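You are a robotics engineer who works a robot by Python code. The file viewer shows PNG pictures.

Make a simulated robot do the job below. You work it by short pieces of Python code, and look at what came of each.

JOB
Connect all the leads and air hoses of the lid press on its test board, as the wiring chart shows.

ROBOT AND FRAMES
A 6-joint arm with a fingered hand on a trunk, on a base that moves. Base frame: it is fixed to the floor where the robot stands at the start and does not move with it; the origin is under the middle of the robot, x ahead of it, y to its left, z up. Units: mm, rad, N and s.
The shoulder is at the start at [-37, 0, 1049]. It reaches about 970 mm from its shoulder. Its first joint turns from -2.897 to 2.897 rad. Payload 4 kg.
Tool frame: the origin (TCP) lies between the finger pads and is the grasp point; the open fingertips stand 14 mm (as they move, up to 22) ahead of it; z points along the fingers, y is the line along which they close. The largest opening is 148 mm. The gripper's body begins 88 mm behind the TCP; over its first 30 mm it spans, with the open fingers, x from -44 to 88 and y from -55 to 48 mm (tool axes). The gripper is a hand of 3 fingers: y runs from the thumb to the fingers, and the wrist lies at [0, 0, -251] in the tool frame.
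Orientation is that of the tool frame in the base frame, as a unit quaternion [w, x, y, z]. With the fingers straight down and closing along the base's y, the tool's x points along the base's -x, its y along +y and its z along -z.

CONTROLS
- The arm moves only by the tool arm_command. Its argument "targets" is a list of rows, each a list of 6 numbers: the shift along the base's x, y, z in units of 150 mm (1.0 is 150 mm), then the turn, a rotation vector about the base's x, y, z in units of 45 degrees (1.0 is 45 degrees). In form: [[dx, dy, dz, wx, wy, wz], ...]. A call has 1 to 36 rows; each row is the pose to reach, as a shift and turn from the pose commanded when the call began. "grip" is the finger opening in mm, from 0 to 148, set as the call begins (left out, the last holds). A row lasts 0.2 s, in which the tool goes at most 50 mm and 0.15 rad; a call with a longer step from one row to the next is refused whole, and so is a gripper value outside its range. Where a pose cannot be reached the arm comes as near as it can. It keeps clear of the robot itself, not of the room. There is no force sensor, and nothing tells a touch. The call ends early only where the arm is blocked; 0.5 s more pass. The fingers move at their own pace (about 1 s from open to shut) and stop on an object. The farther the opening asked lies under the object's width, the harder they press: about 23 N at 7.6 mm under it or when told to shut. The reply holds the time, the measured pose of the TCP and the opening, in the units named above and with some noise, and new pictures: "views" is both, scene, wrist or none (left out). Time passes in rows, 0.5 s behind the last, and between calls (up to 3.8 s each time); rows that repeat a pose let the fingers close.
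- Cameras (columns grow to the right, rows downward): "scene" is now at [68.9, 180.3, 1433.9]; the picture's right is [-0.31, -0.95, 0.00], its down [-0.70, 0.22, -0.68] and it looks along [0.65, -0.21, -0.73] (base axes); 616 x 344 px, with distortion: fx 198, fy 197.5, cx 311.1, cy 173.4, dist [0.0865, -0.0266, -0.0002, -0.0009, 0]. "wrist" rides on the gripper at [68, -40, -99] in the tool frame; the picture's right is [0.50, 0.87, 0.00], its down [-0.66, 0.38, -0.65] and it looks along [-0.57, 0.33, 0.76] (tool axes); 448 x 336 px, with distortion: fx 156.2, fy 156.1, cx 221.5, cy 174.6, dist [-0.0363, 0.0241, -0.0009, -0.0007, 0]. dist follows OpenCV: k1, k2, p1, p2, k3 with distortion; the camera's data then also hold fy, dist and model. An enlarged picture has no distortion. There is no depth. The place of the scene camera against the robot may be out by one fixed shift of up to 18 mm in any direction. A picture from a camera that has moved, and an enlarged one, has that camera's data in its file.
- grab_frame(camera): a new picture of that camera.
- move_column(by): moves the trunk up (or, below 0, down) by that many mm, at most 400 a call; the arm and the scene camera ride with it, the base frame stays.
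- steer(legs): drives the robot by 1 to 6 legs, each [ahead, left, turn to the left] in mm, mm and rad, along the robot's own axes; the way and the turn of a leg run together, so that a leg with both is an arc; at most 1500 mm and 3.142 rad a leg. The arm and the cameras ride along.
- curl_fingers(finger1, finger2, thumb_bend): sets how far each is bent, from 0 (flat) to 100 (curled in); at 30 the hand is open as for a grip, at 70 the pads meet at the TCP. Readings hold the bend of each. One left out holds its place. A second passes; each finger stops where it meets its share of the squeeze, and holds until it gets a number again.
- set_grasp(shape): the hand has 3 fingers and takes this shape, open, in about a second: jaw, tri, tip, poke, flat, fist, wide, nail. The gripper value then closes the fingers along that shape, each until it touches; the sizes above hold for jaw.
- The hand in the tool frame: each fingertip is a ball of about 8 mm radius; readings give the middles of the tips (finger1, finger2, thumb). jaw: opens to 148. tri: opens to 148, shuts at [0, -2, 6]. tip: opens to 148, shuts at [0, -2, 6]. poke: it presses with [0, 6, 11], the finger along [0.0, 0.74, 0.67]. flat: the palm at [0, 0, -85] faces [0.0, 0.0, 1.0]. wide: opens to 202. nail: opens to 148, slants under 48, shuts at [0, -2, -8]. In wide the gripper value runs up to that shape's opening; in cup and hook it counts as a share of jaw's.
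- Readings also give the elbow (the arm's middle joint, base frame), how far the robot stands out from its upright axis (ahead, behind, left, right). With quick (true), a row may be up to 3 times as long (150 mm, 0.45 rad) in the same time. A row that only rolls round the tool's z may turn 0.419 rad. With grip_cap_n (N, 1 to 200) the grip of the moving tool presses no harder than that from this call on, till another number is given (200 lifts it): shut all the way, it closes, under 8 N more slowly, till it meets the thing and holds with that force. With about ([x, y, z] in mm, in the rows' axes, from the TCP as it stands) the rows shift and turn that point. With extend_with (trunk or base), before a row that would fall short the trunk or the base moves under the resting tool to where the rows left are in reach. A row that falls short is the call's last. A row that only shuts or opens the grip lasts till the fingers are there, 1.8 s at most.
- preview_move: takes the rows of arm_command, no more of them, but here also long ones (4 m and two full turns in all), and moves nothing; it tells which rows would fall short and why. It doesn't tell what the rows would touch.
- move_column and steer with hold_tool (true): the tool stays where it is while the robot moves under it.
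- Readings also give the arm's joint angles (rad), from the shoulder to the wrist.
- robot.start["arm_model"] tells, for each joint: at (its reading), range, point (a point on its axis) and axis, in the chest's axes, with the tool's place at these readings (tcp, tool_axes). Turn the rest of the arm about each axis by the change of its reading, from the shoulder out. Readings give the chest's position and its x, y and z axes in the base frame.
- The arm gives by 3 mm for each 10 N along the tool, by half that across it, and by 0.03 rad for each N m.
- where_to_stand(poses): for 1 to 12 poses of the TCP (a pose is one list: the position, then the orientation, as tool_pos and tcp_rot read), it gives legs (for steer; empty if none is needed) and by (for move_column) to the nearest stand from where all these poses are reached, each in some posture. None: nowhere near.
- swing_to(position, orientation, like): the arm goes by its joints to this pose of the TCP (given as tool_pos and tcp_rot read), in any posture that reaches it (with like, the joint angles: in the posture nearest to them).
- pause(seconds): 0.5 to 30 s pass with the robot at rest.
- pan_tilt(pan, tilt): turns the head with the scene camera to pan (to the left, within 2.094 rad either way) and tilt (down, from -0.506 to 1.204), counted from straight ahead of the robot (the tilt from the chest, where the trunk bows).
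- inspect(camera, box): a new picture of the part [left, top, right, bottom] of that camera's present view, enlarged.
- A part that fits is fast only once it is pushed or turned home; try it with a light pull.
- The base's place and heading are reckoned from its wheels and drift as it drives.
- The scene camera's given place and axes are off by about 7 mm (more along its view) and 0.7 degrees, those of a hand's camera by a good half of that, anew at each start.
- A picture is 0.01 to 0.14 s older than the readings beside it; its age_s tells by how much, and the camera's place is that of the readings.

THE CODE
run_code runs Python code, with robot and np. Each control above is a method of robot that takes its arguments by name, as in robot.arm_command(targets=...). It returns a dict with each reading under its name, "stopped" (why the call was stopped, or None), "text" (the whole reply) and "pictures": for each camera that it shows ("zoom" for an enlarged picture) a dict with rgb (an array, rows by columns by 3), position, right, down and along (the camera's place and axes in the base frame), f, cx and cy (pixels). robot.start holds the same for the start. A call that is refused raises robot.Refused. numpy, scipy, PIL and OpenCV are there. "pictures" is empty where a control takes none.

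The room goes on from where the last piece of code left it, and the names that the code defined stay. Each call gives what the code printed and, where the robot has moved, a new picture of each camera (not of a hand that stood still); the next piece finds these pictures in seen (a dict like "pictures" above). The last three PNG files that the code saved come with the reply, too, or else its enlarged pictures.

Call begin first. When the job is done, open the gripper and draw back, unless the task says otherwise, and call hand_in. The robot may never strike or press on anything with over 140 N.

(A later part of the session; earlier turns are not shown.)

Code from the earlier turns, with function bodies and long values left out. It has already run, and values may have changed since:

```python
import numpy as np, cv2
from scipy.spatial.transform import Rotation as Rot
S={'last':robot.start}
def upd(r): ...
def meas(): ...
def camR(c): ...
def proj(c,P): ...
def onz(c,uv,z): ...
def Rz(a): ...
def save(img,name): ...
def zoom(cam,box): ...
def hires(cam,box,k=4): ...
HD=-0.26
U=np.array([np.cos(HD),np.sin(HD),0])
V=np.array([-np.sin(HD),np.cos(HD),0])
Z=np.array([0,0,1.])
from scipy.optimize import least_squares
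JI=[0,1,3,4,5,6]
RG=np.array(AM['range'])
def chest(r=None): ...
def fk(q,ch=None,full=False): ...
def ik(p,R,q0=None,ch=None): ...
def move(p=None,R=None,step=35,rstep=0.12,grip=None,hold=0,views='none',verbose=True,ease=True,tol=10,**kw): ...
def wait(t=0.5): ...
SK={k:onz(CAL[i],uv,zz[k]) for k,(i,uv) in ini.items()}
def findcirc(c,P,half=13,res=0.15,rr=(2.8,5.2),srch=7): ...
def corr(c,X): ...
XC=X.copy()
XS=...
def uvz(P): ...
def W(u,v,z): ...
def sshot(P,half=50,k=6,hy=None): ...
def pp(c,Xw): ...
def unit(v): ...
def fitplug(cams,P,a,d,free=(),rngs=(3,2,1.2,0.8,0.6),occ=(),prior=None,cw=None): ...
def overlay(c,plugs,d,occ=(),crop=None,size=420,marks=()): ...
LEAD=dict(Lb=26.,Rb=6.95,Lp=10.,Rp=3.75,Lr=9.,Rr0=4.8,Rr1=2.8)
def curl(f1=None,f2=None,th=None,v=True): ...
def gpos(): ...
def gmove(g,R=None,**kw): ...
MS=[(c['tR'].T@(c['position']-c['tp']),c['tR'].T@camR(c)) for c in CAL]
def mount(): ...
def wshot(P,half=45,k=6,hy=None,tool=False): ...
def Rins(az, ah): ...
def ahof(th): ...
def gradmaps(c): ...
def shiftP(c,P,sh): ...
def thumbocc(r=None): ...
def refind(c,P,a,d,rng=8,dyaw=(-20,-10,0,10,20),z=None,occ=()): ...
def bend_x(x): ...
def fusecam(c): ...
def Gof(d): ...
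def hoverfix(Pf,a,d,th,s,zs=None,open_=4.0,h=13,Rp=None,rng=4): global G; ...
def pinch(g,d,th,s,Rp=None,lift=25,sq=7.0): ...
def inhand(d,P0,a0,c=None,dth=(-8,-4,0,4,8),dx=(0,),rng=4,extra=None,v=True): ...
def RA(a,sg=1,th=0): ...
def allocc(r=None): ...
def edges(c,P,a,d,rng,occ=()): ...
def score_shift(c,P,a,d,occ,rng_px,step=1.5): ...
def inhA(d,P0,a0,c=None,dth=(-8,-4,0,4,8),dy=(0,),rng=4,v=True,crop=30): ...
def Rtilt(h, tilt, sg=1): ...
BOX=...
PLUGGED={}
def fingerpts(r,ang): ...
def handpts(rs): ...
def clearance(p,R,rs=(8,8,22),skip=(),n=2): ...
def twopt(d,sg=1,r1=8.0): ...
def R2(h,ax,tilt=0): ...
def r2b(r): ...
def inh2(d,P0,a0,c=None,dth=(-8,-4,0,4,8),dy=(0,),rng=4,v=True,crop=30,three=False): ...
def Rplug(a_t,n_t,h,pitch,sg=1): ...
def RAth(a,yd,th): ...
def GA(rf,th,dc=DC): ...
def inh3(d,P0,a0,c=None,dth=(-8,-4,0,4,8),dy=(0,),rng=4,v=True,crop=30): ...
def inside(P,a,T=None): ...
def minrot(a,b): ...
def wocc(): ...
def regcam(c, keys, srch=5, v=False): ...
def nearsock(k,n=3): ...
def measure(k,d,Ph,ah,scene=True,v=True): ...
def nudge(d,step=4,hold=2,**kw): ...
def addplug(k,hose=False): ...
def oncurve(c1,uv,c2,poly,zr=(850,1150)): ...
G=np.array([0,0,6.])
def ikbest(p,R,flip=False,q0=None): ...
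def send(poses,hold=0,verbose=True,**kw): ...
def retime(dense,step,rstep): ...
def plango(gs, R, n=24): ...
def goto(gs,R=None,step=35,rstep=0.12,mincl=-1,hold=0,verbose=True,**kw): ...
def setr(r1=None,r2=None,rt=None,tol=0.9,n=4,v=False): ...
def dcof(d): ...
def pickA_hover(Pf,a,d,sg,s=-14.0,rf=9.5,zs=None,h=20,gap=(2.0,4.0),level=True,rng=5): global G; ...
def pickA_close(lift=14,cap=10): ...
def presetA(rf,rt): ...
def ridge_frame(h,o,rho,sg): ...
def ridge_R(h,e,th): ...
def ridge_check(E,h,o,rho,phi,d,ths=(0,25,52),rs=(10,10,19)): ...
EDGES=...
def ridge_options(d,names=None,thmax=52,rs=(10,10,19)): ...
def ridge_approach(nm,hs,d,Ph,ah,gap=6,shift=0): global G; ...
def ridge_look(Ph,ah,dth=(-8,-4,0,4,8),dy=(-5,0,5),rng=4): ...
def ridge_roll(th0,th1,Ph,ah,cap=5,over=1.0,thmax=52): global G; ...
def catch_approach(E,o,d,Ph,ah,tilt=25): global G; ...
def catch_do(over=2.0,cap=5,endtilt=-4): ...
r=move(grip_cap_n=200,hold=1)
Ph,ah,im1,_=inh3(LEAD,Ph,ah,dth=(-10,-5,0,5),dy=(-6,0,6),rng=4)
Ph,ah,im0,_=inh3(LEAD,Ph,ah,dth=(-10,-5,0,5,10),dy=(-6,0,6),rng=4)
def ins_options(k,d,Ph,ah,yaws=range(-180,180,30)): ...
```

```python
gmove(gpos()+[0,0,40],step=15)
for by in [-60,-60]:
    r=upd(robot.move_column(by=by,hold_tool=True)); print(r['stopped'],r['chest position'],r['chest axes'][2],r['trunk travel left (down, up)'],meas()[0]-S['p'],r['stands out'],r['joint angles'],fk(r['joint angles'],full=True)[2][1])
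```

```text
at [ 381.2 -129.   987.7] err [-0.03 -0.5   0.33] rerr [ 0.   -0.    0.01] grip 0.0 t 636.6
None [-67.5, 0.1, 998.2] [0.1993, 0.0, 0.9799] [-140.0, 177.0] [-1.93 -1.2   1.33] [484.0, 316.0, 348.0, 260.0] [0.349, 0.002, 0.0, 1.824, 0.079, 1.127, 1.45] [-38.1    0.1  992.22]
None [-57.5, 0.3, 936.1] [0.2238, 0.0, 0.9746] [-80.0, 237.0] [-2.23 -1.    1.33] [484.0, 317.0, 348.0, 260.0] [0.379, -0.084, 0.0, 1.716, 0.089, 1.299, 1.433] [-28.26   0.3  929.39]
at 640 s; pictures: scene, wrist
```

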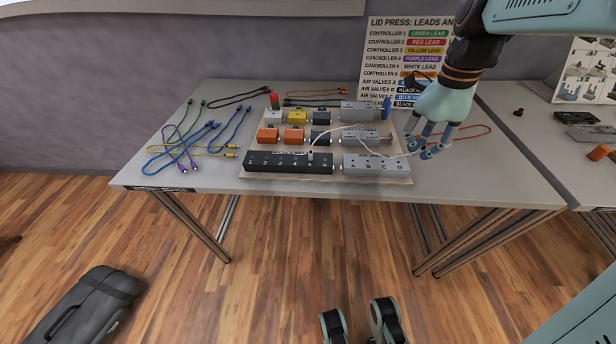

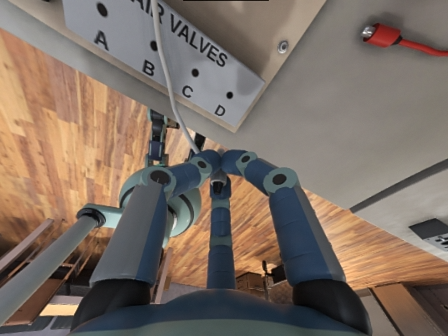

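```python
r=upd(robot.move_column(by=120,hold_tool=True)); print(r['stopped'],r['chest position'],meas()[0]-S['p'])
r=upd(robot.steer(legs=[[0,0,-0.256],[120,100,0]],hold_tool=True)); print(r['text']); print(meas()[0]-S['p'],Rot.from_matrix(meas()[1]@S['R'].T).as_rotvec())
r=upd(robot.pan_tilt(pan=0,tilt=1.0))
```

```text
None [-67.6, 0.6, 1053.9] [-1.93 -0.7   0.83]
clock: 648.6
tool_pos: [381.1, -132.0, 988.3]
tcp_rot: [-0.001, 0.991, -0.132, 0.0]
grip_width: 0.0
shape: fingers
bend: [70.0, 62.0, 70.0]
fingertips: [[7.0, 3.5, 5.5], [-18.0, 8.3, 9.7], [0.2, -9.0, 5.2]]
joint angles: [0.435, -0.14, 0.0, 2.21, 0.101, 0.911, 1.086]
elbow: [160.9, 68.6, 1421.8]
trunk travel left (down, up): [-199.0, 118.0]
robot x, y, heading: [143.0, 67.2, -0.262]
stands out: [376.0, 309.0, 348.0, 260.0]
chest position: [79.3, 82.0, 1053.0]
chest axes: [[0.9505, -0.2539, -0.1791], [0.258, 0.9661, -0.0001], [0.1731, -0.0462, 0.9838]]
head pan, tilt: [-0.201, 0.852]
[-0.13 -3.5   0.93] [ 0. -0. -0.]
at 650 s; pictures: scene, wrist
```

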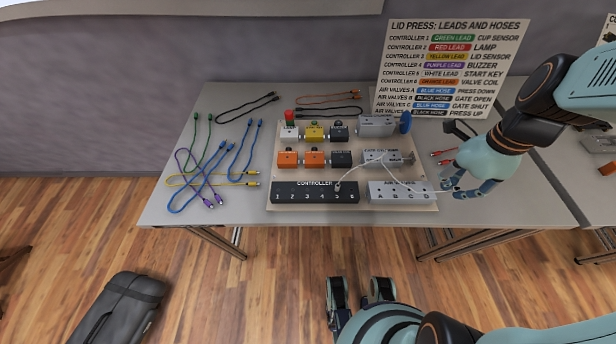

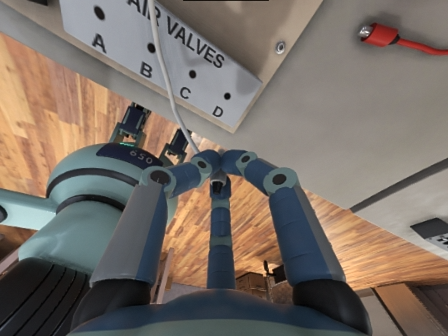

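```python
O=np.zeros(3); SKU={k:uvz(P) for k,P in SK.items()}; EDGEU={k:(uvz(E),np.round(uvz(o))) for k,(E,o) in EDGES.items()}
def W(u,v,z): return O+u*U+v*V+z*Z
def Wd(u,v,z=0): return u*U+v*V+z*Z
def uvz(P): P=np.array(P)-O; return np.array([P@U,P@V,P[2]])
def uvd(P): return np.array([P@U,P@V,P[2]])
def setframe(O_,HD_):
    global O,HD,U,V,SK,EDGES
    O=np.array(O_,float);HD=HD_;U=np.array([np.cos(HD),np.sin(HD),0]); V=np.array([-np.sin(HD),np.cos(HD),0])
    SK={k:W(*x) for k,x in SKU.items()}; EDGES={k:(W(*E),Wd(*o)) for k,(E,o) in EDGEU.items()}
def clearance(p,R,rs=(8,8,22),skip=(),n=2):
    H=handpts(rs); Pw=np.array([p+R@h[0] for h in H])-O; Q=np.c_[Pw@U,Pw@V,Pw[:,2]]; rad=np.array([h[1] for h in H]); res=[]
    for k,b in list(BOX.items())+[('P'+k,b) for k,b in PLUGGED.items()]:
        if k in skip: continue
        dd=np.c_[np.maximum(0,np.maximum(b[0]-Q[:,0],Q[:,0]-b[1])),np.maximum(0,np.maximum(b[2]-Q[:,1],Q[:,1]-b[3])),np.maximum(0,Q[:,2]-b[4])]
        d_=np.linalg.norm(dd,axis=1)-rad; j=d_.argmin(); res.append((round(float(d_[j]),1),k,H[j][2]))
    return sorted(res)[:n]
def ikbest(p,R,flip=False,q0=None):
    q0=np.array(S['last']['joint angles']) if q0 is None else q0; sols=[]; cp,cR=chest(); w=cR.T@(p-251*R[:,2]-cp)
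    for j7 in (q0[6],-2,0,2):
        q=np.array([-np.arctan2(w[1],w[0]-30),0.4,0,1.5,0,1.1,j7]); q,e,m=ik(p,R,q)
        for i in (4,6): q[i]=(q[i]+np.pi)%(2*np.pi)-np.pi
        if q[5]<0: q[5]=-q[5]; q[4]=(q[4]+2*np.pi)%(2*np.pi)-np.pi; q[6]=(q[6]+2*np.pi)%(2*np.pi)-np.pi; q,e,m=ik(p,R,q)
        m=min(min(q[i]-RG[i,0],RG[i,1]-q[i]) for i in JI); sols.append((e>2e-3,-m,q,e))
        if e<2e-3: break
    b=min(sols,key=lambda s:s[:2]); return b[2],b[3],-b[1]
HOSEK=('A','B','C','D','up','down','open','shut')
def sockobs(c,srch=8):
    obs=[];h,w=c['rgb'].shape[:2]
    for k in SK:
        if k in PLUGGED or (SK[k]-c['position'])@c['along']<30: continue
        uv=pp(c,SK[k])[0]
        if not(20<uv[0]<w-20 and 20<uv[1]<h-20): continue
        Pn,r,sc,rms,im,_=findcirc(c,SK[k],half=srch+6,srch=srch,rr=(3.2,3.9) if k in HOSEK else (3.9,5.1))
        if rms<0.2 and sc>1.8: obs.append((k,Pn))
    return obs
def planarfit(obs):
    A=np.array([SK[k][:2] for k,_ in obs]);B=np.array([P[:2] for _,P in obs]);c0=A.mean(0)
    f=lambda x:((A-c0)@Rz(x[2]/1000)[:2,:2].T+c0+x[:2]-B).ravel()
    s=least_squares(f,np.zeros(3),loss='cauchy',f_scale=0.7); return s.x,c0,np.abs(s.fun).reshape(-1,2).max(1)
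def applyfit(x,c0):
    Q=Rz(x[2]/1000); c3=np.r_[c0,0]; setframe(Q@(O-c3)+c3+np.r_[x[:2],0],HD+x[2]/1000)
S['p']=S['p']+np.array([-0.8,-2.8,1.7])
cs=sshot(W(560,190,899),95,4,50); obs=sockobs(cs); x,c0,res=planarfit(obs); print('scene',x,res.round(1),[k for k,_ in obs])
cw=fusecam(wshot(SK['C'],75,4,50)); obw=sockobs(cw); print('wrist',[(k,(P-SK[k])[:2]) for k,P in obw])
sc=seen['scene']; print('body front at z 700/800/850',[uvz(onz(corr(sc,XS),(385,305),z)) for z in (700,800,850)])
save(cw['rgb'],'a.png')
```

```text
scene [ 2.36 -0.16 -1.38] [0.5 0.4 0.2 0.1 0.1 0.4 0.2 0.1 0.3 0.1 0.1 0.2 0.1 0.1 0.3 0.5 0.3 0.4 0.5] ['C', 'B', 'A', 'c6', 'c4', 'shut', 'open', 'coil', 'cup', 'up', 'down', 'buzz', 'key', 'c3', 'c2', 'c1', 'lid', 'lamp', 'D']
wrist [('C', array([-2.11, -0.3 ])), ('B', array([-1.91, -0.7 ])), ('D', array([-2.29, -0.27]))]
body front at z 700/800/850 [array([167.14,  93.04, 700.  ]), array([167.79, 121.84, 800.  ]), array([168.11, 136.24, 850.  ])]
at 650 s; pictures: a.png
```

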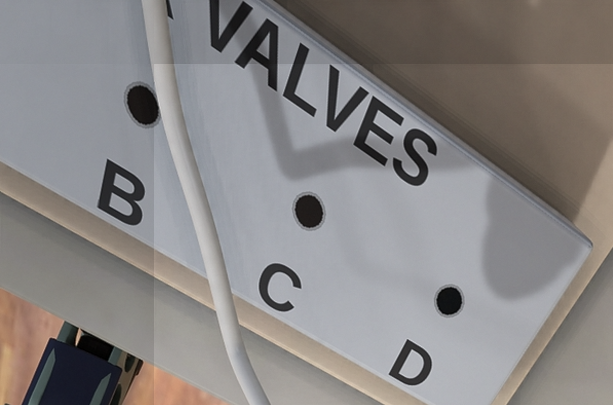

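```python
def calscene(box=None):
    global XS
    cs=sshot(W(560,190,899),100,4,55); obs=[(k,pp(cs,P)[0]) for k,P in sockobs(cs)]
    f=lambda x:np.r_[np.concatenate([pp(corr(cs,x),SK[k])[0]-uv for k,uv in obs]),x[:3]*0.08,x[3:]*0.08]
    s=least_squares(f,np.zeros(6),loss='soft_l1',f_scale=0.5); XS=XS+s.x; print('scene cal',len(obs),s.x,'rms px',s.fun[:-6].std().round(2)); return corr(cs,s.x)
applyfit(np.array([-2.1,-0.4,-1.4]),SK['C'][:2]); cs=calscene()
Ri=ins_options('key',LEAD,Ph,ah)
```

```text
scene cal 19 [ 1.54  3.95 -1.09  1.05  0.25 -0.01] rms px 0.18
-180 margin 0.86 0.93 j [ 1.71 -0.03  0.49 -1.25] dj7 -2.3 [(13.8, 'button', 'f2'), (30.5, 'buzz', 'f3')] thumb dir [ 2.  -0.7]
-150 margin 0.87 0.95 j [ 1.62  0.35  0.65 -2.14] dj7 -3.2 [(18.5, 'button', 'f3'), (28.7, 'buzz', 'f3')] thumb dir [ 2.5 -0.5]
-120 margin 0.31 0.38 j [ 1.42  0.42  0.93 -2.7 ] dj7 -3.8 [(9.0, 'button', 'f3'), (32.6, 'buzz', 'f1')] thumb dir [ 2.8 -0.2]
-60 margin 0.22 0.17 j [0.8  0.24 1.55 2.79] dj7 1.7 [(2.6, 'button', 'f3'), (27.1, 'buzz', 'f1')] thumb dir [2.8 0.8]
-30 margin 0.13 -9.00 j [0.35 0.09 1.87 2.38] dj7 1.3 [(4.9, 'button', 'f3'), (25.5, 'tower', 'f3')] thumb dir [2.4 1.2]
30 margin 0.25 -9.00 j [ 0.53 -0.26  1.76  1.46] dj7 0.4 [(1.4, 'button', 'f1'), (12.2, 'tower', 'cam')] thumb dir [1.4 1.2]
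60 margin 0.54 0.39 j [ 0.92 -0.4   1.46  1.08] dj7 -0.0 [(5.5, 'button', 'f1'), (13.9, 'tower', 'f1')] thumb dir [1.1 0.8]
90 margin 0.84 0.71 j [ 1.24 -0.5   1.16  0.72] dj7 -0.4 [(6.4, 'tower', 'f1'), (15.5, 'button', 'f1')] thumb dir [1.  0.3]
120 margin 1.07 1.01 j [ 1.5  -0.56  0.86  0.29] dj7 -0.8 [(12.3, 'button', 'f2'), (27.0, 'lamp', 'f1')] thumb dir [ 1.1 -0.2]
150 margin 0.90 0.97 j [ 1.66 -0.46  0.6  -0.31] dj7 -1.4 [(11.7, 'button', 'f2'), (33.9, 'board', 'f1')] thumb dir [ 1.5 -0.6]
at 650 s; pictures: 1286_zoom.png, 1287_zoom.png, 1288_zoom.png
```

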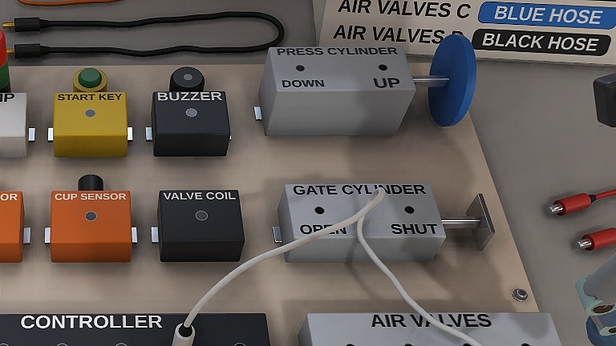

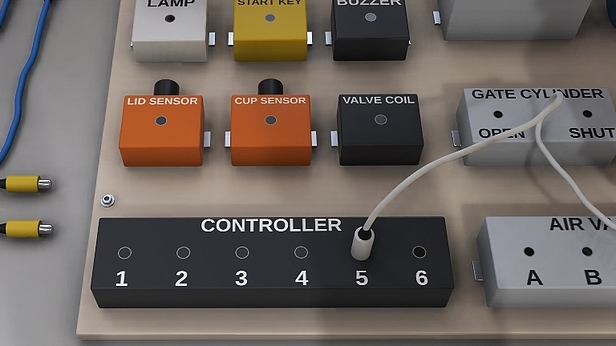

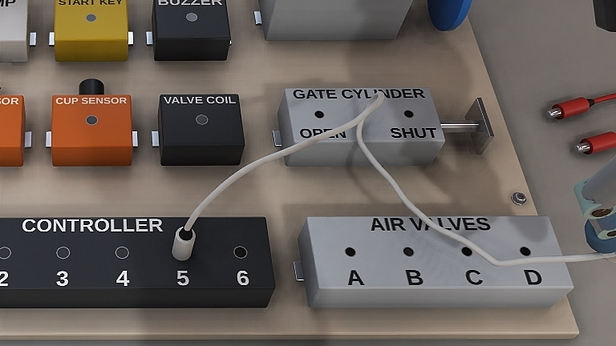

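```python
def measure(k,d,Ph,ah,scene=True,v=True):
    pm,Rm=meas(); P=pm+Rm@Ph; a=Rm@ah
    cw=fusecam(wshot((P+SK[k])/2,48,6,48)); cw,iw=regcam(cw,nearsock(k)); cams=[cw]; occ=wocc()
    if scene:
        cs=sshot(SK[k]+[0,0,18],42,6,26); cs,is_=regcam(cs,nearsock(k,4),srch=5); cams.append(cs)
    else: is_=None
    m=mount(); Rt=camR(cw)@camR(m).T; pt=cw['position']-Rt@m['position']; P=pt+Rt@Ph; a=Rt@ah
    occ=[(pt+Rt@Rm.T@(o-pm),r_) for o,r_ in occ]; T=pt+np.array(S['last']['fingertips'])@Rt.T
    def prior(P,a):
        D=[np.linalg.norm(np.cross(t-P,a)) for t in T]; return [(D[0]-D[2])*0.1,(D[1]-D[2])*0.15]
    P1,a1,_,info=fitplug(cams,P,a,d,occ=occ,prior=prior,rngs=(2,1.5,1.0,0.7,0.6))
    tip=P1+d['Lp']*a1; e=tip-SK[k]
    if v: print('reg',iw,is_,'| tip',uvd(e),'axis',np.round(uvd(a1),3),info,'vs hand',uvd(P1-P))
    th=np.linspace(0,2*np.pi,24,endpoint=False); circ=SK[k]+(d['Rp']+0.45)*(np.outer(np.cos(th),U)+np.outer(np.sin(th),V))
    im=np.hstack([overlay(c,[(P1,a1)],d,occ,crop=34,marks=[circ]) for c in cams])
    return Rt.T@(P1-pt),Rt.T@a1,e,a1,im
R_=Rz(np.radians(120))@Ri; G=Ph+10*ah
goto([W(520,30,1010),W(650,220,1010),SK['key']+[0,0,75]],R_,step=22,rstep=0.1)
gmove(SK['key']+[0,0,20],step=12,hold=2)
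Ph,ah,im0,_=inh3(LEAD,Ph,ah,dth=(-8,-4,0,4,8),dy=(-6,0,6),rng=4); print(inside(Ph,ah),S['last']['fingertips'])
Ph,ah,e,aw,im=measure('key',LEAD,Ph,ah); save(im,'a.png')
```

```text
at [678.53 293.79 969.34] err [ 2.54  0.23 -2.51] grip 0.0 q [-0.49  0.44  0.    1.39 -0.49  1.03  0.18]
at [726.1 116.  941.2] err [ 1.44 -0.67 -2.21] rerr [ 0.01  0.   -0.01] grip 0.0 t 657.0
P [-2.47  0.54 21.47] a [ 0.3  -0.08  0.95] th 72.5 s [-12.58 -16.47 -13.88] perp [-13.83  11.27  -7.44] D [13.97 12.98 13.04] [(37, 34)] sc 4.4
[ 4.35 11.47  2.87] [[7.0, 3.5, 5.5], [-18.0, 8.3, 9.7], [0.2, -9.0, 5.2]]
reg ['key', array([-2.5, -1.7, -0.6])] ['key', 'buzz', array([-0.3,  0.1,  0.2])] | tip [ 2.28 -2.56 15.2 ] axis [-0.05  0.1  -0.99] [(25, 18), (0, 0)] vs hand [ 1.93 -1.13 -2.22]
at 657 s; pictures: scene, wrist, a.png
```

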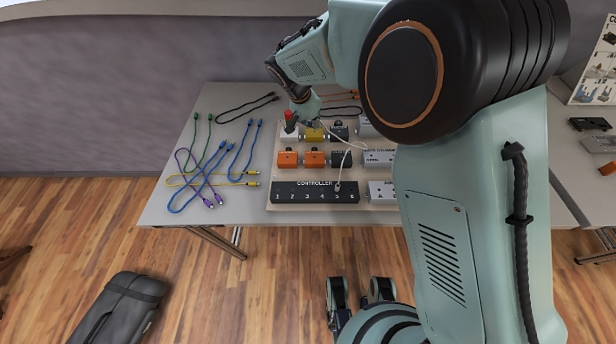

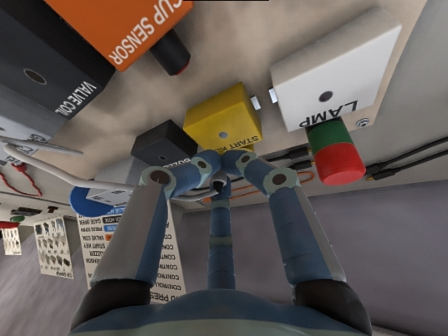

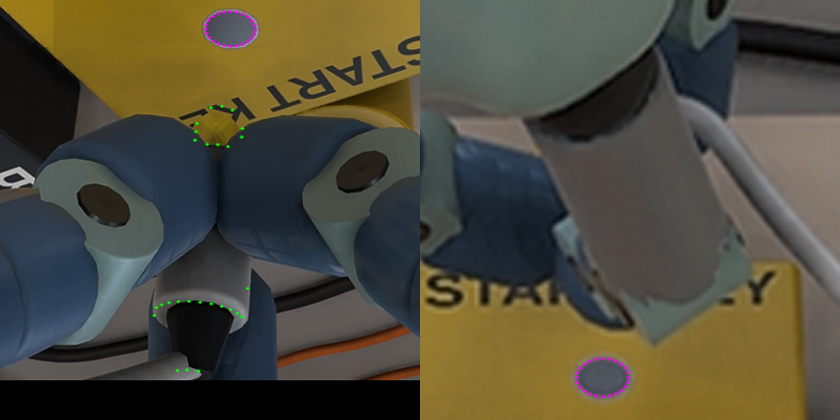

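```python
cw=fusecam(corr(hires('wrist',[10,40,400,180],4),XC)); ob2=sockobs(cw); print([(k,uvd(P-SK[k])[:2]) for k,P in ob2])
x,c0,res=planarfit(ob2+obw); print(x,res); applyfit(x,c0)
def measure(k,d,Ph,ah,scene=True,v=True,refit=True):
    pm,Rm=meas(); P=pm+Rm@Ph; a=Rm@ah
    c0=corr(robot.grab_frame(camera='wrist')['pictures']['wrist'],XC); MS.append((Rm.T@(corr(c0,-XC)['position']-pm),Rm.T@camR(corr(c0,-XC))))
    uv=proj(c0,np.array([SK[k],P-(d['Lb']+d['Lr'])*a,P+d['Lp']*a])); lo=uv.min(0)-[30,14]; hi=uv.max(0)+[30,14]
    cw=fusecam(corr(hires('wrist',[lo[0],lo[1],hi[0],hi[1]],6),XC)); cw,iw=regcam(cw,nearsock(k)); cams=[cw]; occ=wocc(); is_=None
    if scene:
        cs=sshot(SK[k]+[0,0,18],42,6,26); cs,is_=regcam(cs,nearsock(k,4),srch=5); cams.append(cs)
    m=mount(); Rt=camR(cw)@camR(m).T; pt=cw['position']-Rt@m['position']; P=pt+Rt@Ph; a=Rt@ah
    occ=[(pt+Rt@Rm.T@(o-pm),r_) for o,r_ in occ]; T=pt+np.array(S['last']['fingertips'])@Rt.T; P0,a0=P.copy(),a.copy(); vr=unit(P-cw['position'])
    def prior(P,a): return [((P-P0)@vr)*0.35]+list((a-a0)*6)
    P1,a1,_,info=fitplug(cams,P,a,d,occ=occ,prior=prior,rngs=(1.5,1.0,0.7,0.6))
    tip=P1+d['Lp']*a1; e=tip-SK[k]
    if v: print('reg',iw,is_,'| tip',uvd(e),'axis',np.round(uvd(a1),3),info,'vs hand',uvd(P1-P))
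    th=np.linspace(0,2*np.pi,24,endpoint=False); circ=SK[k]+(d['Rp']+0.45)*(np.outer(np.cos(th),U)+np.outer(np.sin(th),V))
    im=np.hstack([overlay(c,[(P1,a1)],d,occ,crop=34,marks=[circ]) for c in cams])
    return Rt.T@(P1-pt),Rt.T@a1,e,a1,im
Ph,ah,im0,_=inh3(LEAD,np.array([-2.47,0.54,21.47]),unit([0.3,-0.08,0.95]),dth=(-4,0,4),dy=(-6,-3,0,3),rng=3)
Ph,ah,e,aw,im=measure('key',LEAD,Ph,ah,scene=False); save(np.hstack([im0,im]),'a.png')
```

```text
[('coil', array([2.39, 2.27])), ('buzz', array([2.46, 2.1 ])), ('key', array([2.45, 1.96])), ('lamp', array([3., 2.]))]
[-0.07  0.72  3.12] [3.08 3.   3.23 4.04 0.26 0.56 0.52]
P [-2.69  0.59 21.53] a [ 0.29 -0.08  0.95] th 73.1 s [-12.72 -16.32 -13.99] perp [-13.92  11.22  -7.5 ] D [14.05 12.94 13.08] [(37, 33)] sc 4.5
reg ['key', array([-2.5, -0.9, -1.1])] None | tip [ 2.64 -3.02 16.68] axis [ 0.08  0.   -1.  ] [(37, 34)] vs hand [ 0.3  -0.1  -0.17]
at 657 s; pictures: a.png
```

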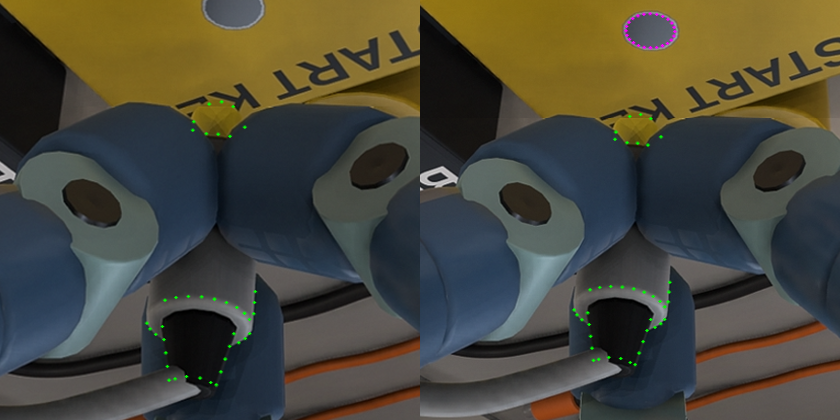

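```python
def widereg(k,v=True):
    c0=corr(robot.grab_frame(camera='wrist')['pictures']['wrist'],XC); c0=fusecam(c0); occ=wocc(); obs=[]
    ks=[]
    for j in sorted(SK,key=lambda j:np.linalg.norm(SK[j]-SK[k])):
        if j in PLUGGED: continue
        dv=SK[j]-c0['position']; D=np.linalg.norm(dv); dv=dv/D
        if dv@c0['along']<0.45 or -dv[2]<0.33 or D>330: continue
        uv=proj(c0,SK[j])
        if not(12<uv[0]<436 and 12<uv[1]<290): continue
        if any(np.linalg.norm(np.cross(o-c0['position'],dv))<r_+2 for o,r_ in occ): continue
        ks.append((j,uv))
    for j,uv in ks[:7]:
        x0=np.clip(uv[0]-37,0,448-75);y0=np.clip(uv[1]-28,0,336-56)
        c=fusecam(corr(zoom('wrist',[x0,y0,x0+75,y0+56]),XC))
        Pn,r,sc,rms,im,_=findcirc(c,SK[j],srch=6,rr=(3.2,3.9) if j in HOSEK else (3.9,5.1))
        if rms<0.22 and sc>1.5: obs.append((j,unit(Pn-c['position'])))
    def f(x): return np.r_[np.concatenate([np.cross(SK[j]-c0['position']-x,dv) for j,dv in obs]+[[]]),x*[0.1,0.1,0.2]]
    s=least_squares(f,np.zeros(3),loss='soft_l1',f_scale=0.3)
    if v: print('wide',[o[0] for o in obs],uvd(s.x),'max res %.2f'%(np.abs(s.fun[:-3]).max() if obs else -1))
    return s.x
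def measure(k,d,Ph,ah,scene=False,v=True):
    pm,Rm=meas(); P=pm+Rm@Ph; a=Rm@ah; dx=widereg(k,v)
    c0=corr(robot.grab_frame(camera='wrist')['pictures']['wrist'],XC)
    uv=proj(c0,np.array([SK[k],P-(d['Lb']+d['Lr'])*a,P+d['Lp']*a])); lo=uv.min(0)-[30,14]; hi=uv.max(0)+[30,14]
    cw=fusecam(corr(hires('wrist',[lo[0],lo[1],hi[0],hi[1]],6),XC)); cw['position']=cw['position']+dx; cw,iw=regcam(cw,[k],srch=2); cams=[cw]; occ=wocc(); is_=None
    if scene:
        cs=sshot(SK[k]+[0,0,18],42,6,26); cs,is_=regcam(cs,nearsock(k,4),srch=5); cams.append(cs)
    m=mount(); Rt=camR(cw)@camR(m).T; pt=cw['position']-Rt@m['position']; P=pt+Rt@Ph; a=Rt@ah
    occ=[(pt+Rt@Rm.T@(o-pm),r_) for o,r_ in occ]; P0,a0=P.copy(),a.copy(); vr=unit(P-cw['position'])
    def prior(P,a): return [((P-P0)@vr)*0.35]+list((a-a0)*6)
    P1,a1,_,info=fitplug(cams,P,a,d,occ=occ,prior=prior,rngs=(1.5,1.0,0.7,0.6))
    tip=P1+d['Lp']*a1; e=tip-SK[k]
    if v: print('   reg',iw,is_,'| TIP',uvd(e),'axis',np.round(uvd(a1),3),info,'vs hand',uvd(P1-P),'give',meas()[0]-S['p'])
    th=np.linspace(0,2*np.pi,24,endpoint=False); circ=SK[k]+(d['Rp']+0.45)*(np.outer(np.cos(th),U)+np.outer(np.sin(th),V))
    im=np.hstack([overlay(c,[(P1,a1)],d,occ,crop=34,marks=[circ]) for c in cams])
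    return Rt.T@(P1-pt),Rt.T@a1,e,a1,im
def align(d,Ph,ah,e,aw,z):
    global G
    G=Ph+d['Lp']*ah; return gmove(gpos()-e+[0,0,z],minrot(aw,-Z)@S['R'],step=5,rstep=0.05,hold=2,verbose=False)
Ph,ah,e,aw,im0=measure('key',LEAD,Ph,ah); align(LEAD,Ph,ah,e,aw,8)
Ph,ah,e,aw,im1=measure('key',LEAD,Ph,ah); save(np.hstack([im0,im1]),'a.png')
```

```text
wide ['key', 'lamp', 'buzz', 'coil'] [-2.99 -0.95  0.02] max res 0.69
   reg ['key', array([-0.2,  0. , -0.1])] None | TIP [ 1.59 -2.38 17.61] axis [ 0.08  0.01 -1.  ] [(37, 32)] vs hand [-0.01  0.03 -0.08] give [ 1.44 -0.67 -2.21]
wide ['key', 'lamp', 'coil'] [-2.66 -1.66 -0.04] max res 0.57
   reg ['key', array([0., 0., 0.])] None | TIP [-0.16  0.1   9.09] axis [ 0.01 -0.   -1.  ] [(39, 36)] vs hand [ 0.03 -0.03  0.1 ] give [-0.02  0.61 -1.17]
at 659 s; pictures: scene, wrist, a.png
```

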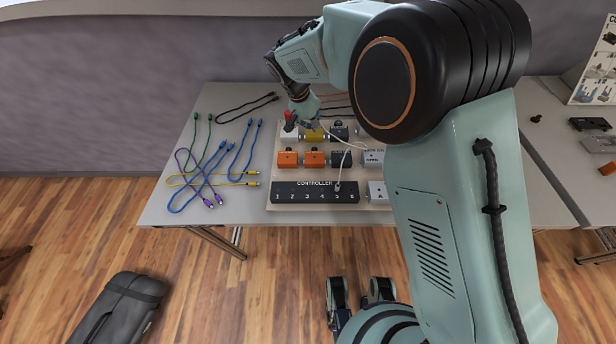

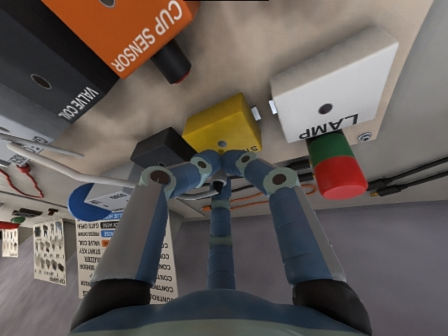

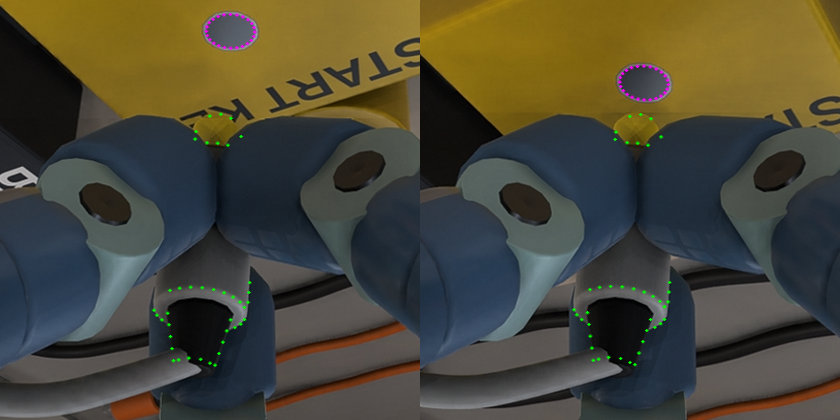

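```python
nudge(np.r_[-e[:2],-e[2]-3.0],step=3)
Ph,ah,e,aw,im0=measure('key',LEAD,Ph,ah); print(S['last']['fingertips'],Ph,ah); ims=[im0]
if e[2]<-1.8 and np.hypot(*e[:2])<1.5:
    for dz in (5,4,2):
        nudge(np.r_[aw[:2]*12,-dz],step=2); Ph,ah,e,aw,im1=measure('key',LEAD,Ph,ah); print(S['last']['fingertips'],Ph,ah); ims.append(im1)
        if e[2]<-9.0: break
save(np.hstack(ims[-3:]),'a.png')
```

```text
wide ['lamp', 'coil'] [-3.32 -0.85 -0.15] max res 0.42
   reg [] None | TIP [ 0.76 -0.14 -1.89] axis [ 0.06  0.01 -1.  ] [(36, 32)] vs hand [0.71 0.21 0.48] give [ 1.35  0.05 -0.58]
[[7.0, 3.5, 5.5], [-18.0, 8.3, 9.7], [0.2, -9.0, 5.2]] [-3.16  1.53 21.44] [ 0.28 -0.03  0.96]
wide ['lamp', 'coil'] [-2.59 -0.99  0.48] max res 0.55
   reg [] None | TIP [ 3.51  1.67 -5.39] axis [ 0.07 -0.   -1.  ] [(16, 11)] vs hand [1.25 0.49 0.89] give [ 0.87  0.56 -0.28]
[[7.0, 3.5, 5.5], [-18.0, 8.3, 9.7], [0.2, -9.0, 5.2]] [-3.6   2.92 20.76] [ 0.27 -0.02  0.96]
wide ['lamp'] [-3.61 -0.83 -0.72] max res 0.04
   reg [] None | TIP [ 6.28  2.67 -9.93] axis [ 0.12  0.02 -0.99] [(23, 15)] vs hand [1.2  0.55 1.02] give [ 2.52  1.09 -1.58]
[[7.3, 4.8, 7.7], [-19.1, 7.7, 11.1], [0.3, -8.4, 5.9]] [-4.02  4.3  19.93] [0.26 0.03 0.97]
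at 664 s; pictures: scene, wrist, a.png
```

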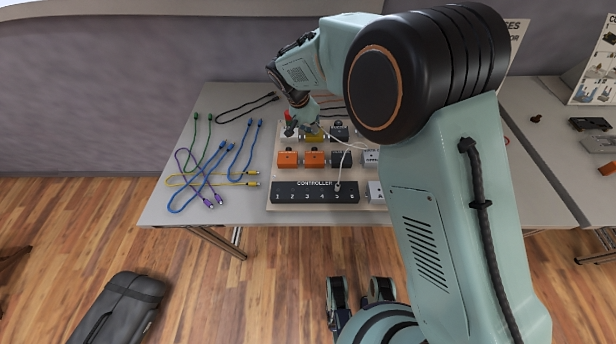

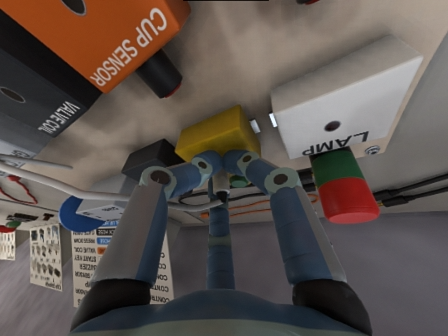

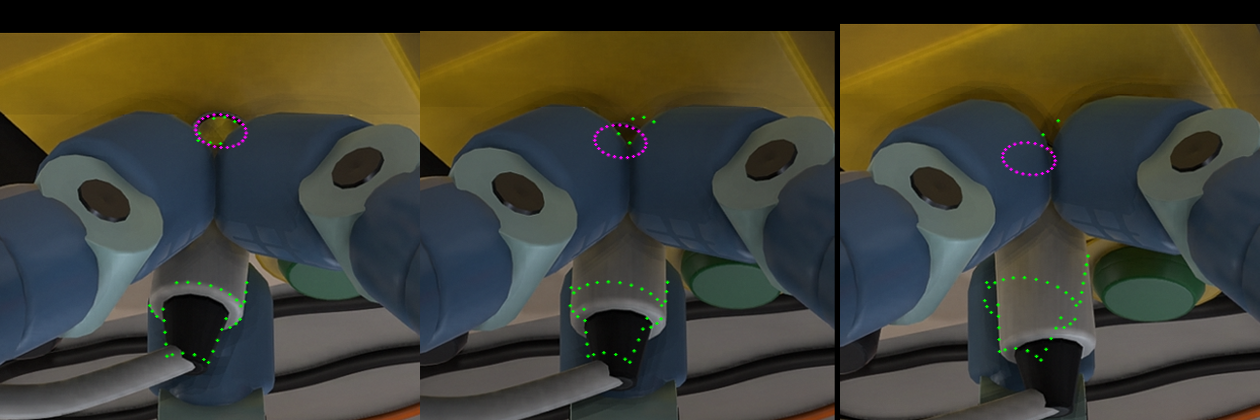

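```python
c=wshot(np.array([-5,3,0.]),48,6,52,tool=True); best=None
for ds in (5,8,11):
    P_,a_,im0,_=inh3(LEAD,np.array([-3.16,1.53,21.44])-ds*unit([0.28,-0.03,0.96]),unit([0.28,-0.03,0.96]),c=c,dth=(-8,0,8),dy=(-8,0,8),rng=4,crop=36)
    if best is None or S['score']>best[0]: best=(S['score'],P_,a_,im0)
_,Ph,ah,im0=best
Ph,ah,e,aw,im1=measure('key',LEAD,Ph,ah,scene=True); save(np.hstack([im0,im1]),'a.png')
```

```text
P [-4.61  0.81 13.88] a [ 0.37 -0.29  0.88] th 67.3 s [-2.22 -9.8  -2.57] perp [-13.37  12.3   -7.61] D [13.82 13.01 12.89] [(41, 38)] sc 5.4
P [-4.59  0.79 13.88] a [ 0.37 -0.29  0.88] th 67.1 s [-2.2  -9.86 -2.53] perp [-13.36  12.29  -7.61] D [13.81 12.99 12.87] [(42, 38)] sc 5.4
P [-4.58  0.72 13.91] a [ 0.38 -0.3   0.88] th 66.9 s [-2.21 -9.97 -2.51] perp [-13.37  12.25  -7.63] D [13.84 12.96 12.84] [(42, 38)] sc 5.4
wide ['lamp'] [-3.62 -0.82 -0.72] max res 0.04
   reg [] ['buzz', array([ 0.2,  1. , -0.3])] | TIP [-2.44  1.8  -3.56] axis [-0.24 -0.04 -0.97] [(42, 36), (0, 0)] vs hand [-1.06  0.58  0.53] give [ 2.52  1.09 -1.58]
at 664 s; pictures: a.png
```

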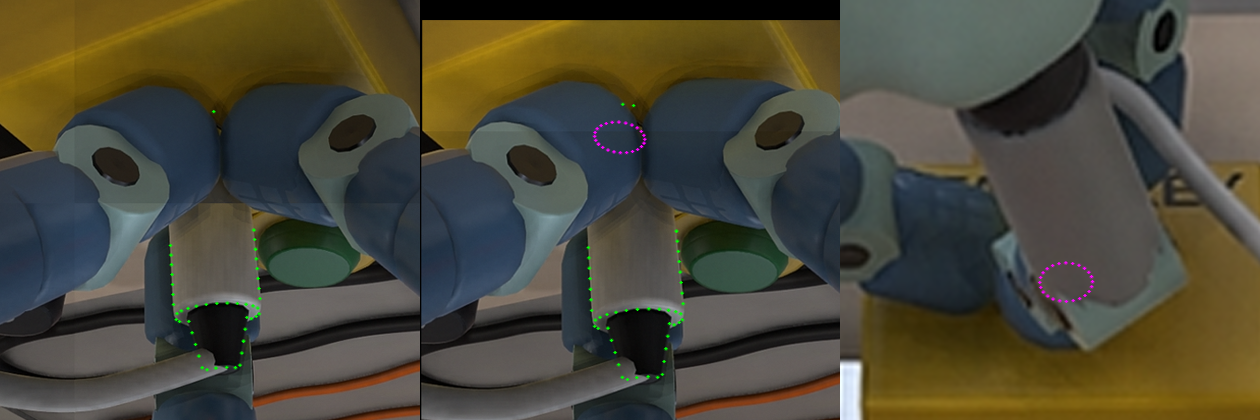

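```python
Hc=gpos()-Wd(1.56,0.12,0)+[0,0,12.0]; print(uvd(Hc-SK['key']))
def radii_for(P,a,D):
    out=[]
    for an in (30,150,270):
        rs=np.arange(3,40,0.1); T=np.c_[rs*np.cos(np.radians(an)),rs*np.sin(np.radians(an)),np.full(len(rs),6.)]
        dd=np.linalg.norm(np.cross(T-P,a),axis=1); out.append(rs[np.where(dd<D)[0].max()] if (dd<D).any() else 6.)
    return np.array(out)
# 1: stand the plug up over the hole
G=Ph+((np.array([0,0,7.5])-Ph)@ah)*ah; print(G,uvd(gpos()-Hc))
gmove(np.r_[Hc[:2],gpos()[2]],step=2,hold=1,verbose=False)
av=S['R'].T@(-Z); rr=radii_for(G,av,15.2); print(rr)
curl(*[r2b(x) for x in rr])
c=wshot(np.array([-5,3,0.]),48,6,52,tool=True); save(c['rgb'],'a.png')
```

```text
[1.62 1.03 1.1 ]
[-5.03  1.23 10.06] [0.38 1.2  9.92]
[10.4 22.  12.5]
curl 68.51282051282051 62.564102564102555 67.43589743589743 -> [68.0, 61.0, 67.0] [[10.6, 5.2, 5.0], [-21.3, 12.5, 5.9], [-1.0, -13.6, 6.0]] 7.3 None
at 667 s; pictures: scene, wrist, a.png
```

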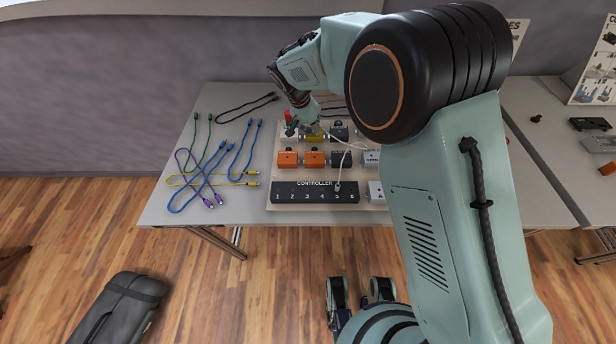

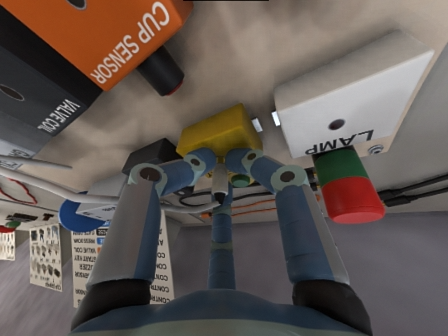

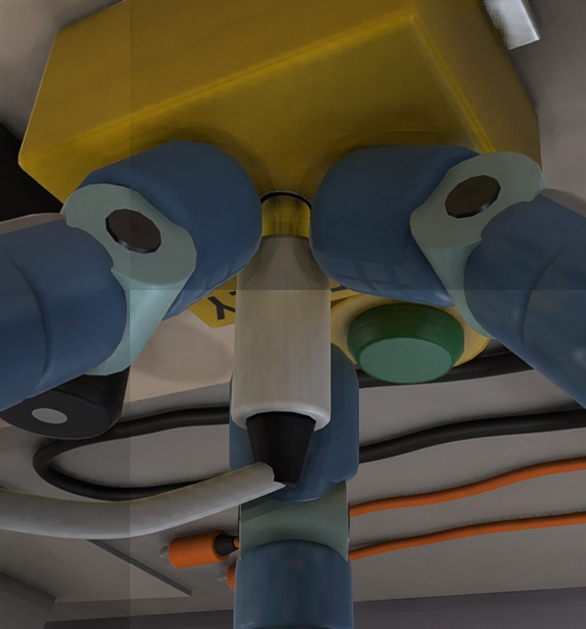

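```python
import inspect as _insp
print(S.keys())
print('G',G,'Hc',Hc, 'gpos',gpos())
```

```text
dict_keys(['last', 'p', 'R', 'sg', 'th', 'score', 'off', 's', 'pk', 'rg', 'ck'])
G [-5.03  1.23 10.06] Hc [730.89 110.42 895.45] gpos [730.89 110.42 905.36]
at 667 s; pictures: none, as the robot has not moved
```

```python
c=wshot(SK['key'],half=60,k=5); save(c['rgb'],'a.png')
c2=sshot(SK['key'],half=50,k=6); save(c2['rgb'],'b.png')
```

```text
at 667 s; pictures: a.png, b.png
```

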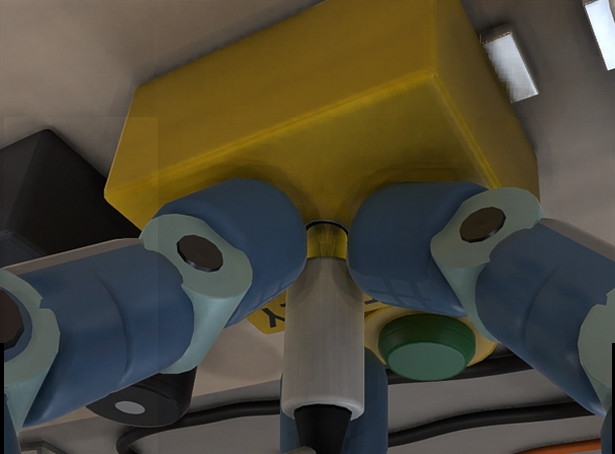

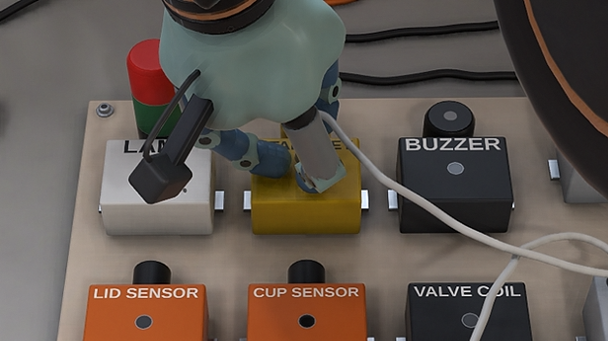

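```python
Rs=S['R'].copy(); Rv=minrot(Rs[:,2],-Z)@Rs; rv=Rot.from_matrix(Rv@Rs.T).as_rotvec(); print(np.degrees(np.linalg.norm(rv)))
ah=Rs.T@(-Z); G0=G+ah*((6-G[2])/ah[2]); h0=(S['p']+Rs@G0-Hc)[2]; print(G0,h0)
print(clearance(Hc+[0,0,24]-Rv@np.array([0,0,6.]),Rv,(16,16,16),n=4))
ims=[]
for t in (0.33,0.66,1.0):
    R_=Rot.from_rotvec(rv*t).as_matrix()@Rs; Gt=G0*(1-t)+t*np.array([0,0,6.]); h=h0+(24-h0)*min(1,t*1.5)
    G=Gt; gmove(Hc+[0,0,h],R_,step=3,rstep=0.04,hold=1,verbose=False)
    rr=radii_for(Gt,R_.T@(-Z),15.0); print(t,rr); setr(*rr,tol=1.2,n=2)
    c=wshot(SK['key']+[0,0,15],half=45,k=4,hy=45); ims.append(cv2.resize(c['rgb'],(400,400)))
save(np.hstack(ims),'a.png')
c2=sshot(SK['key'],half=50,k=6); save(c2['rgb'],'b.png')
```

```text
18.35835134542122
[-6.34  1.56  6.  ] 14.194770502507367
[(14.0, 'button', 'f2'), (16.9, 'key', 'f1'), (27.5, 'tower', 'f1'), (38.7, 'lamp', 'f1')]
0.33 [11.7 19.4 13.4]
setr [np.float64(11.700000000000008), np.float64(19.400000000000013), np.float64(13.40000000000001)] -> [11.88 20.62 13.64] calls 2
0.66 [13.3 17.1 14.3]
setr [np.float64(13.30000000000001), np.float64(17.100000000000012), np.float64(14.30000000000001)] -> [13.34 17.   16.5 ] calls 2
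1.0 [14.9 14.9 14.9]
setr [np.float64(14.900000000000011), np.float64(14.900000000000011), np.float64(14.900000000000011)] -> [15.49 14.58 16.5 ] calls 2
at 677 s; pictures: scene, wrist, a.png, b.png
```

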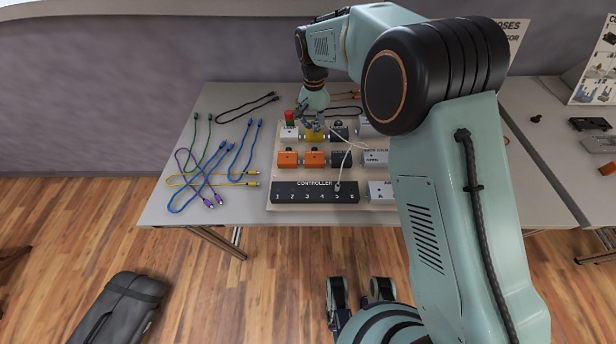

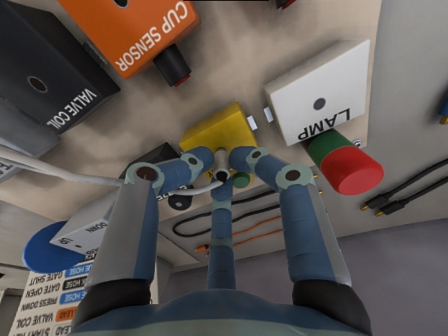

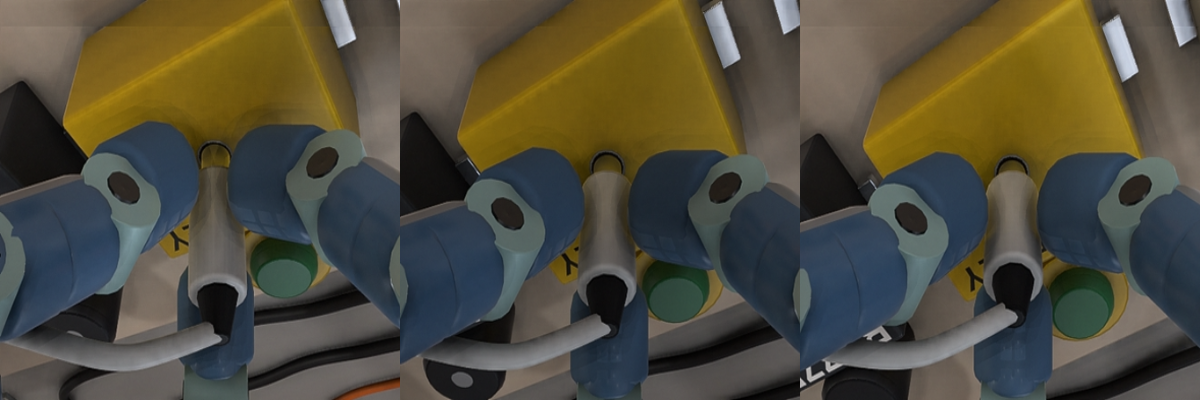

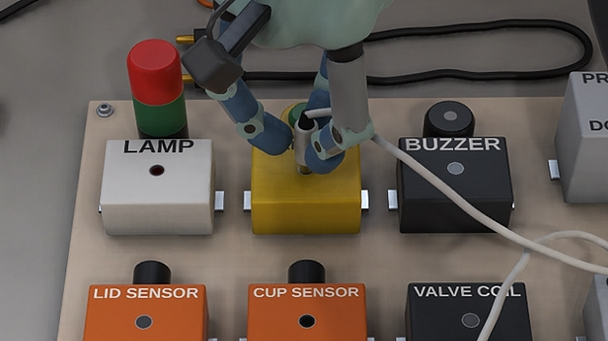

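```python
r=move(grip=0,grip_cap_n=8,hold=6); print(r['fingertips'])
r=move(grip=0,grip_cap_n=200,hold=4); print(r['fingertips'])
Ph=np.array([0,0,6+17.]); ah=np.array([0,0,1.])
Ph,ah,e,aw,im=measure('key',LEAD,Ph,ah,scene=True); print(Ph,ah); save(im,'a.png')
```

```text
at [733.1 110.1 924.2] err [ 2.21 -0.32 -1.25] rerr [-0.    0.   -0.01] grip 6.2 t 678.5
[[10.4, 5.7, 6.3], [-10.3, 6.4, 8.1], [0.4, -11.5, 6.5]]
at [733.1 110.1 924. ] err [ 2.21 -0.32 -1.45] rerr [-0.    0.   -0.01] grip 6.7 t 679.6
[[10.2, 6.3, 5.7], [-11.0, 6.0, 6.2], [0.4, -11.0, 6.5]]
wide ['lamp', 'coil'] [-3.89 -1.04  0.49] max res 0.53
   reg [] ['lamp', 'buzz', array([-0.5,  1.4, -0.1])] | TIP [ 0.25 -0.31 -1.42] axis [-0.02 -0.03 -1.  ] [(31, 28), (36, 26)] vs hand [0.18 0.14 1.29] give [ 2.21 -0.32 -1.45]
[ 0.03  0.22 21.71] [-0.02 -0.03  1.  ]
at 680 s; pictures: scene, wrist, a.png
```

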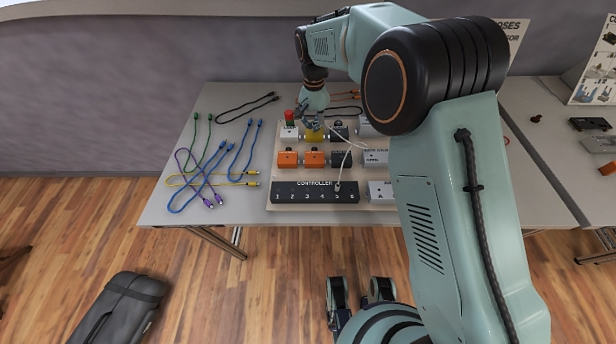

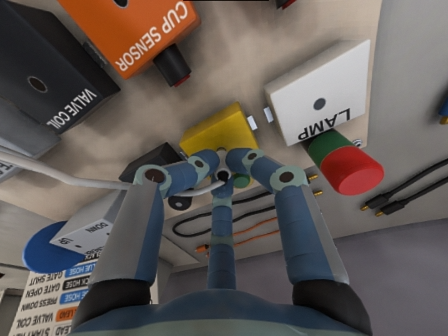

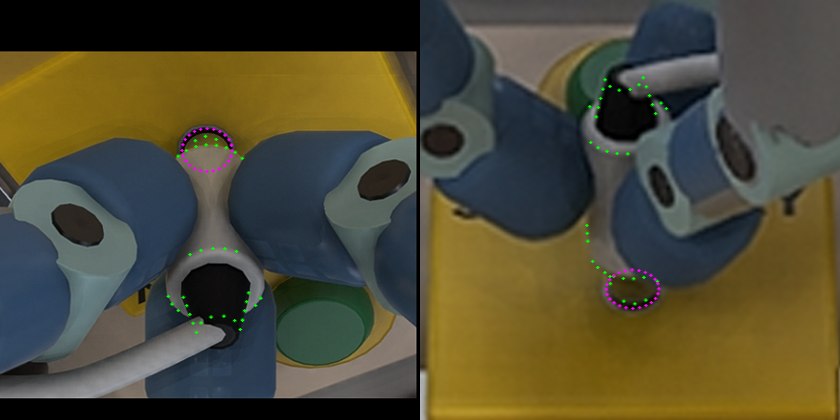

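```python
p0=S['p'].copy(); z0=meas()[0][2]
for dz in (3,5,7,9,11,12):
    r=move(p0-[0,0,dz],step=2,hold=2,verbose=False); print(dz,'moved %.1f'%(z0-meas()[0][2]),'give',meas()[0]-S['p'],r['fingertips'])
Ph,ah,e,aw,im=measure('key',LEAD,Ph,ah,scene=True); print(Ph,ah); save(im,'a.png')
```

```text
3 moved 1.4 give [ 0.71 -1.32  0.15] [[10.2, 6.3, 5.7], [-11.0, 6.0, 6.2], [0.4, -11.0, 6.5]]
5 moved 2.9 give [ 1.51 -1.62  0.65] [[10.2, 6.3, 5.7], [-11.0, 6.0, 6.2], [0.4, -11.0, 6.5]]
7 moved 4.5 give [ 1.91 -0.12  1.05] [[10.2, 6.3, 5.7], [-11.0, 6.0, 6.2], [-0.1, -10.4, 4.5]]
9 moved 4.1 give [2.01 0.58 3.45] [[10.2, 6.3, 5.7], [-11.0, 6.0, 6.2], [-0.1, -10.4, 4.5]]
11 moved 6.0 give [ 2.61 -0.82  3.55] [[10.2, 6.3, 5.7], [-11.0, 6.0, 6.2], [-0.1, -10.4, 4.5]]
12 moved 6.1 give [ 2.81 -0.52  4.45] [[10.2, 6.3, 5.7], [-11.0, 6.0, 6.2], [-0.1, -10.4, 4.5]]
wide ['lamp', 'coil'] [-4.06 -1.16  0.11] max res 0.35
   reg [] ['lamp', 'buzz', array([-0.7,  1.2,  0.1])] | TIP [ 0.3  -0.04 -6.46] axis [-0.   -0.01 -1.  ] [(31, 28), (33, 22)] vs hand [0.23 0.67 1.1 ] give [ 2.81 -0.52  4.45]
[ 0.49  0.76 20.6 ] [-0. -0.  1.]
at 688 s; pictures: scene, wrist, a.png
```

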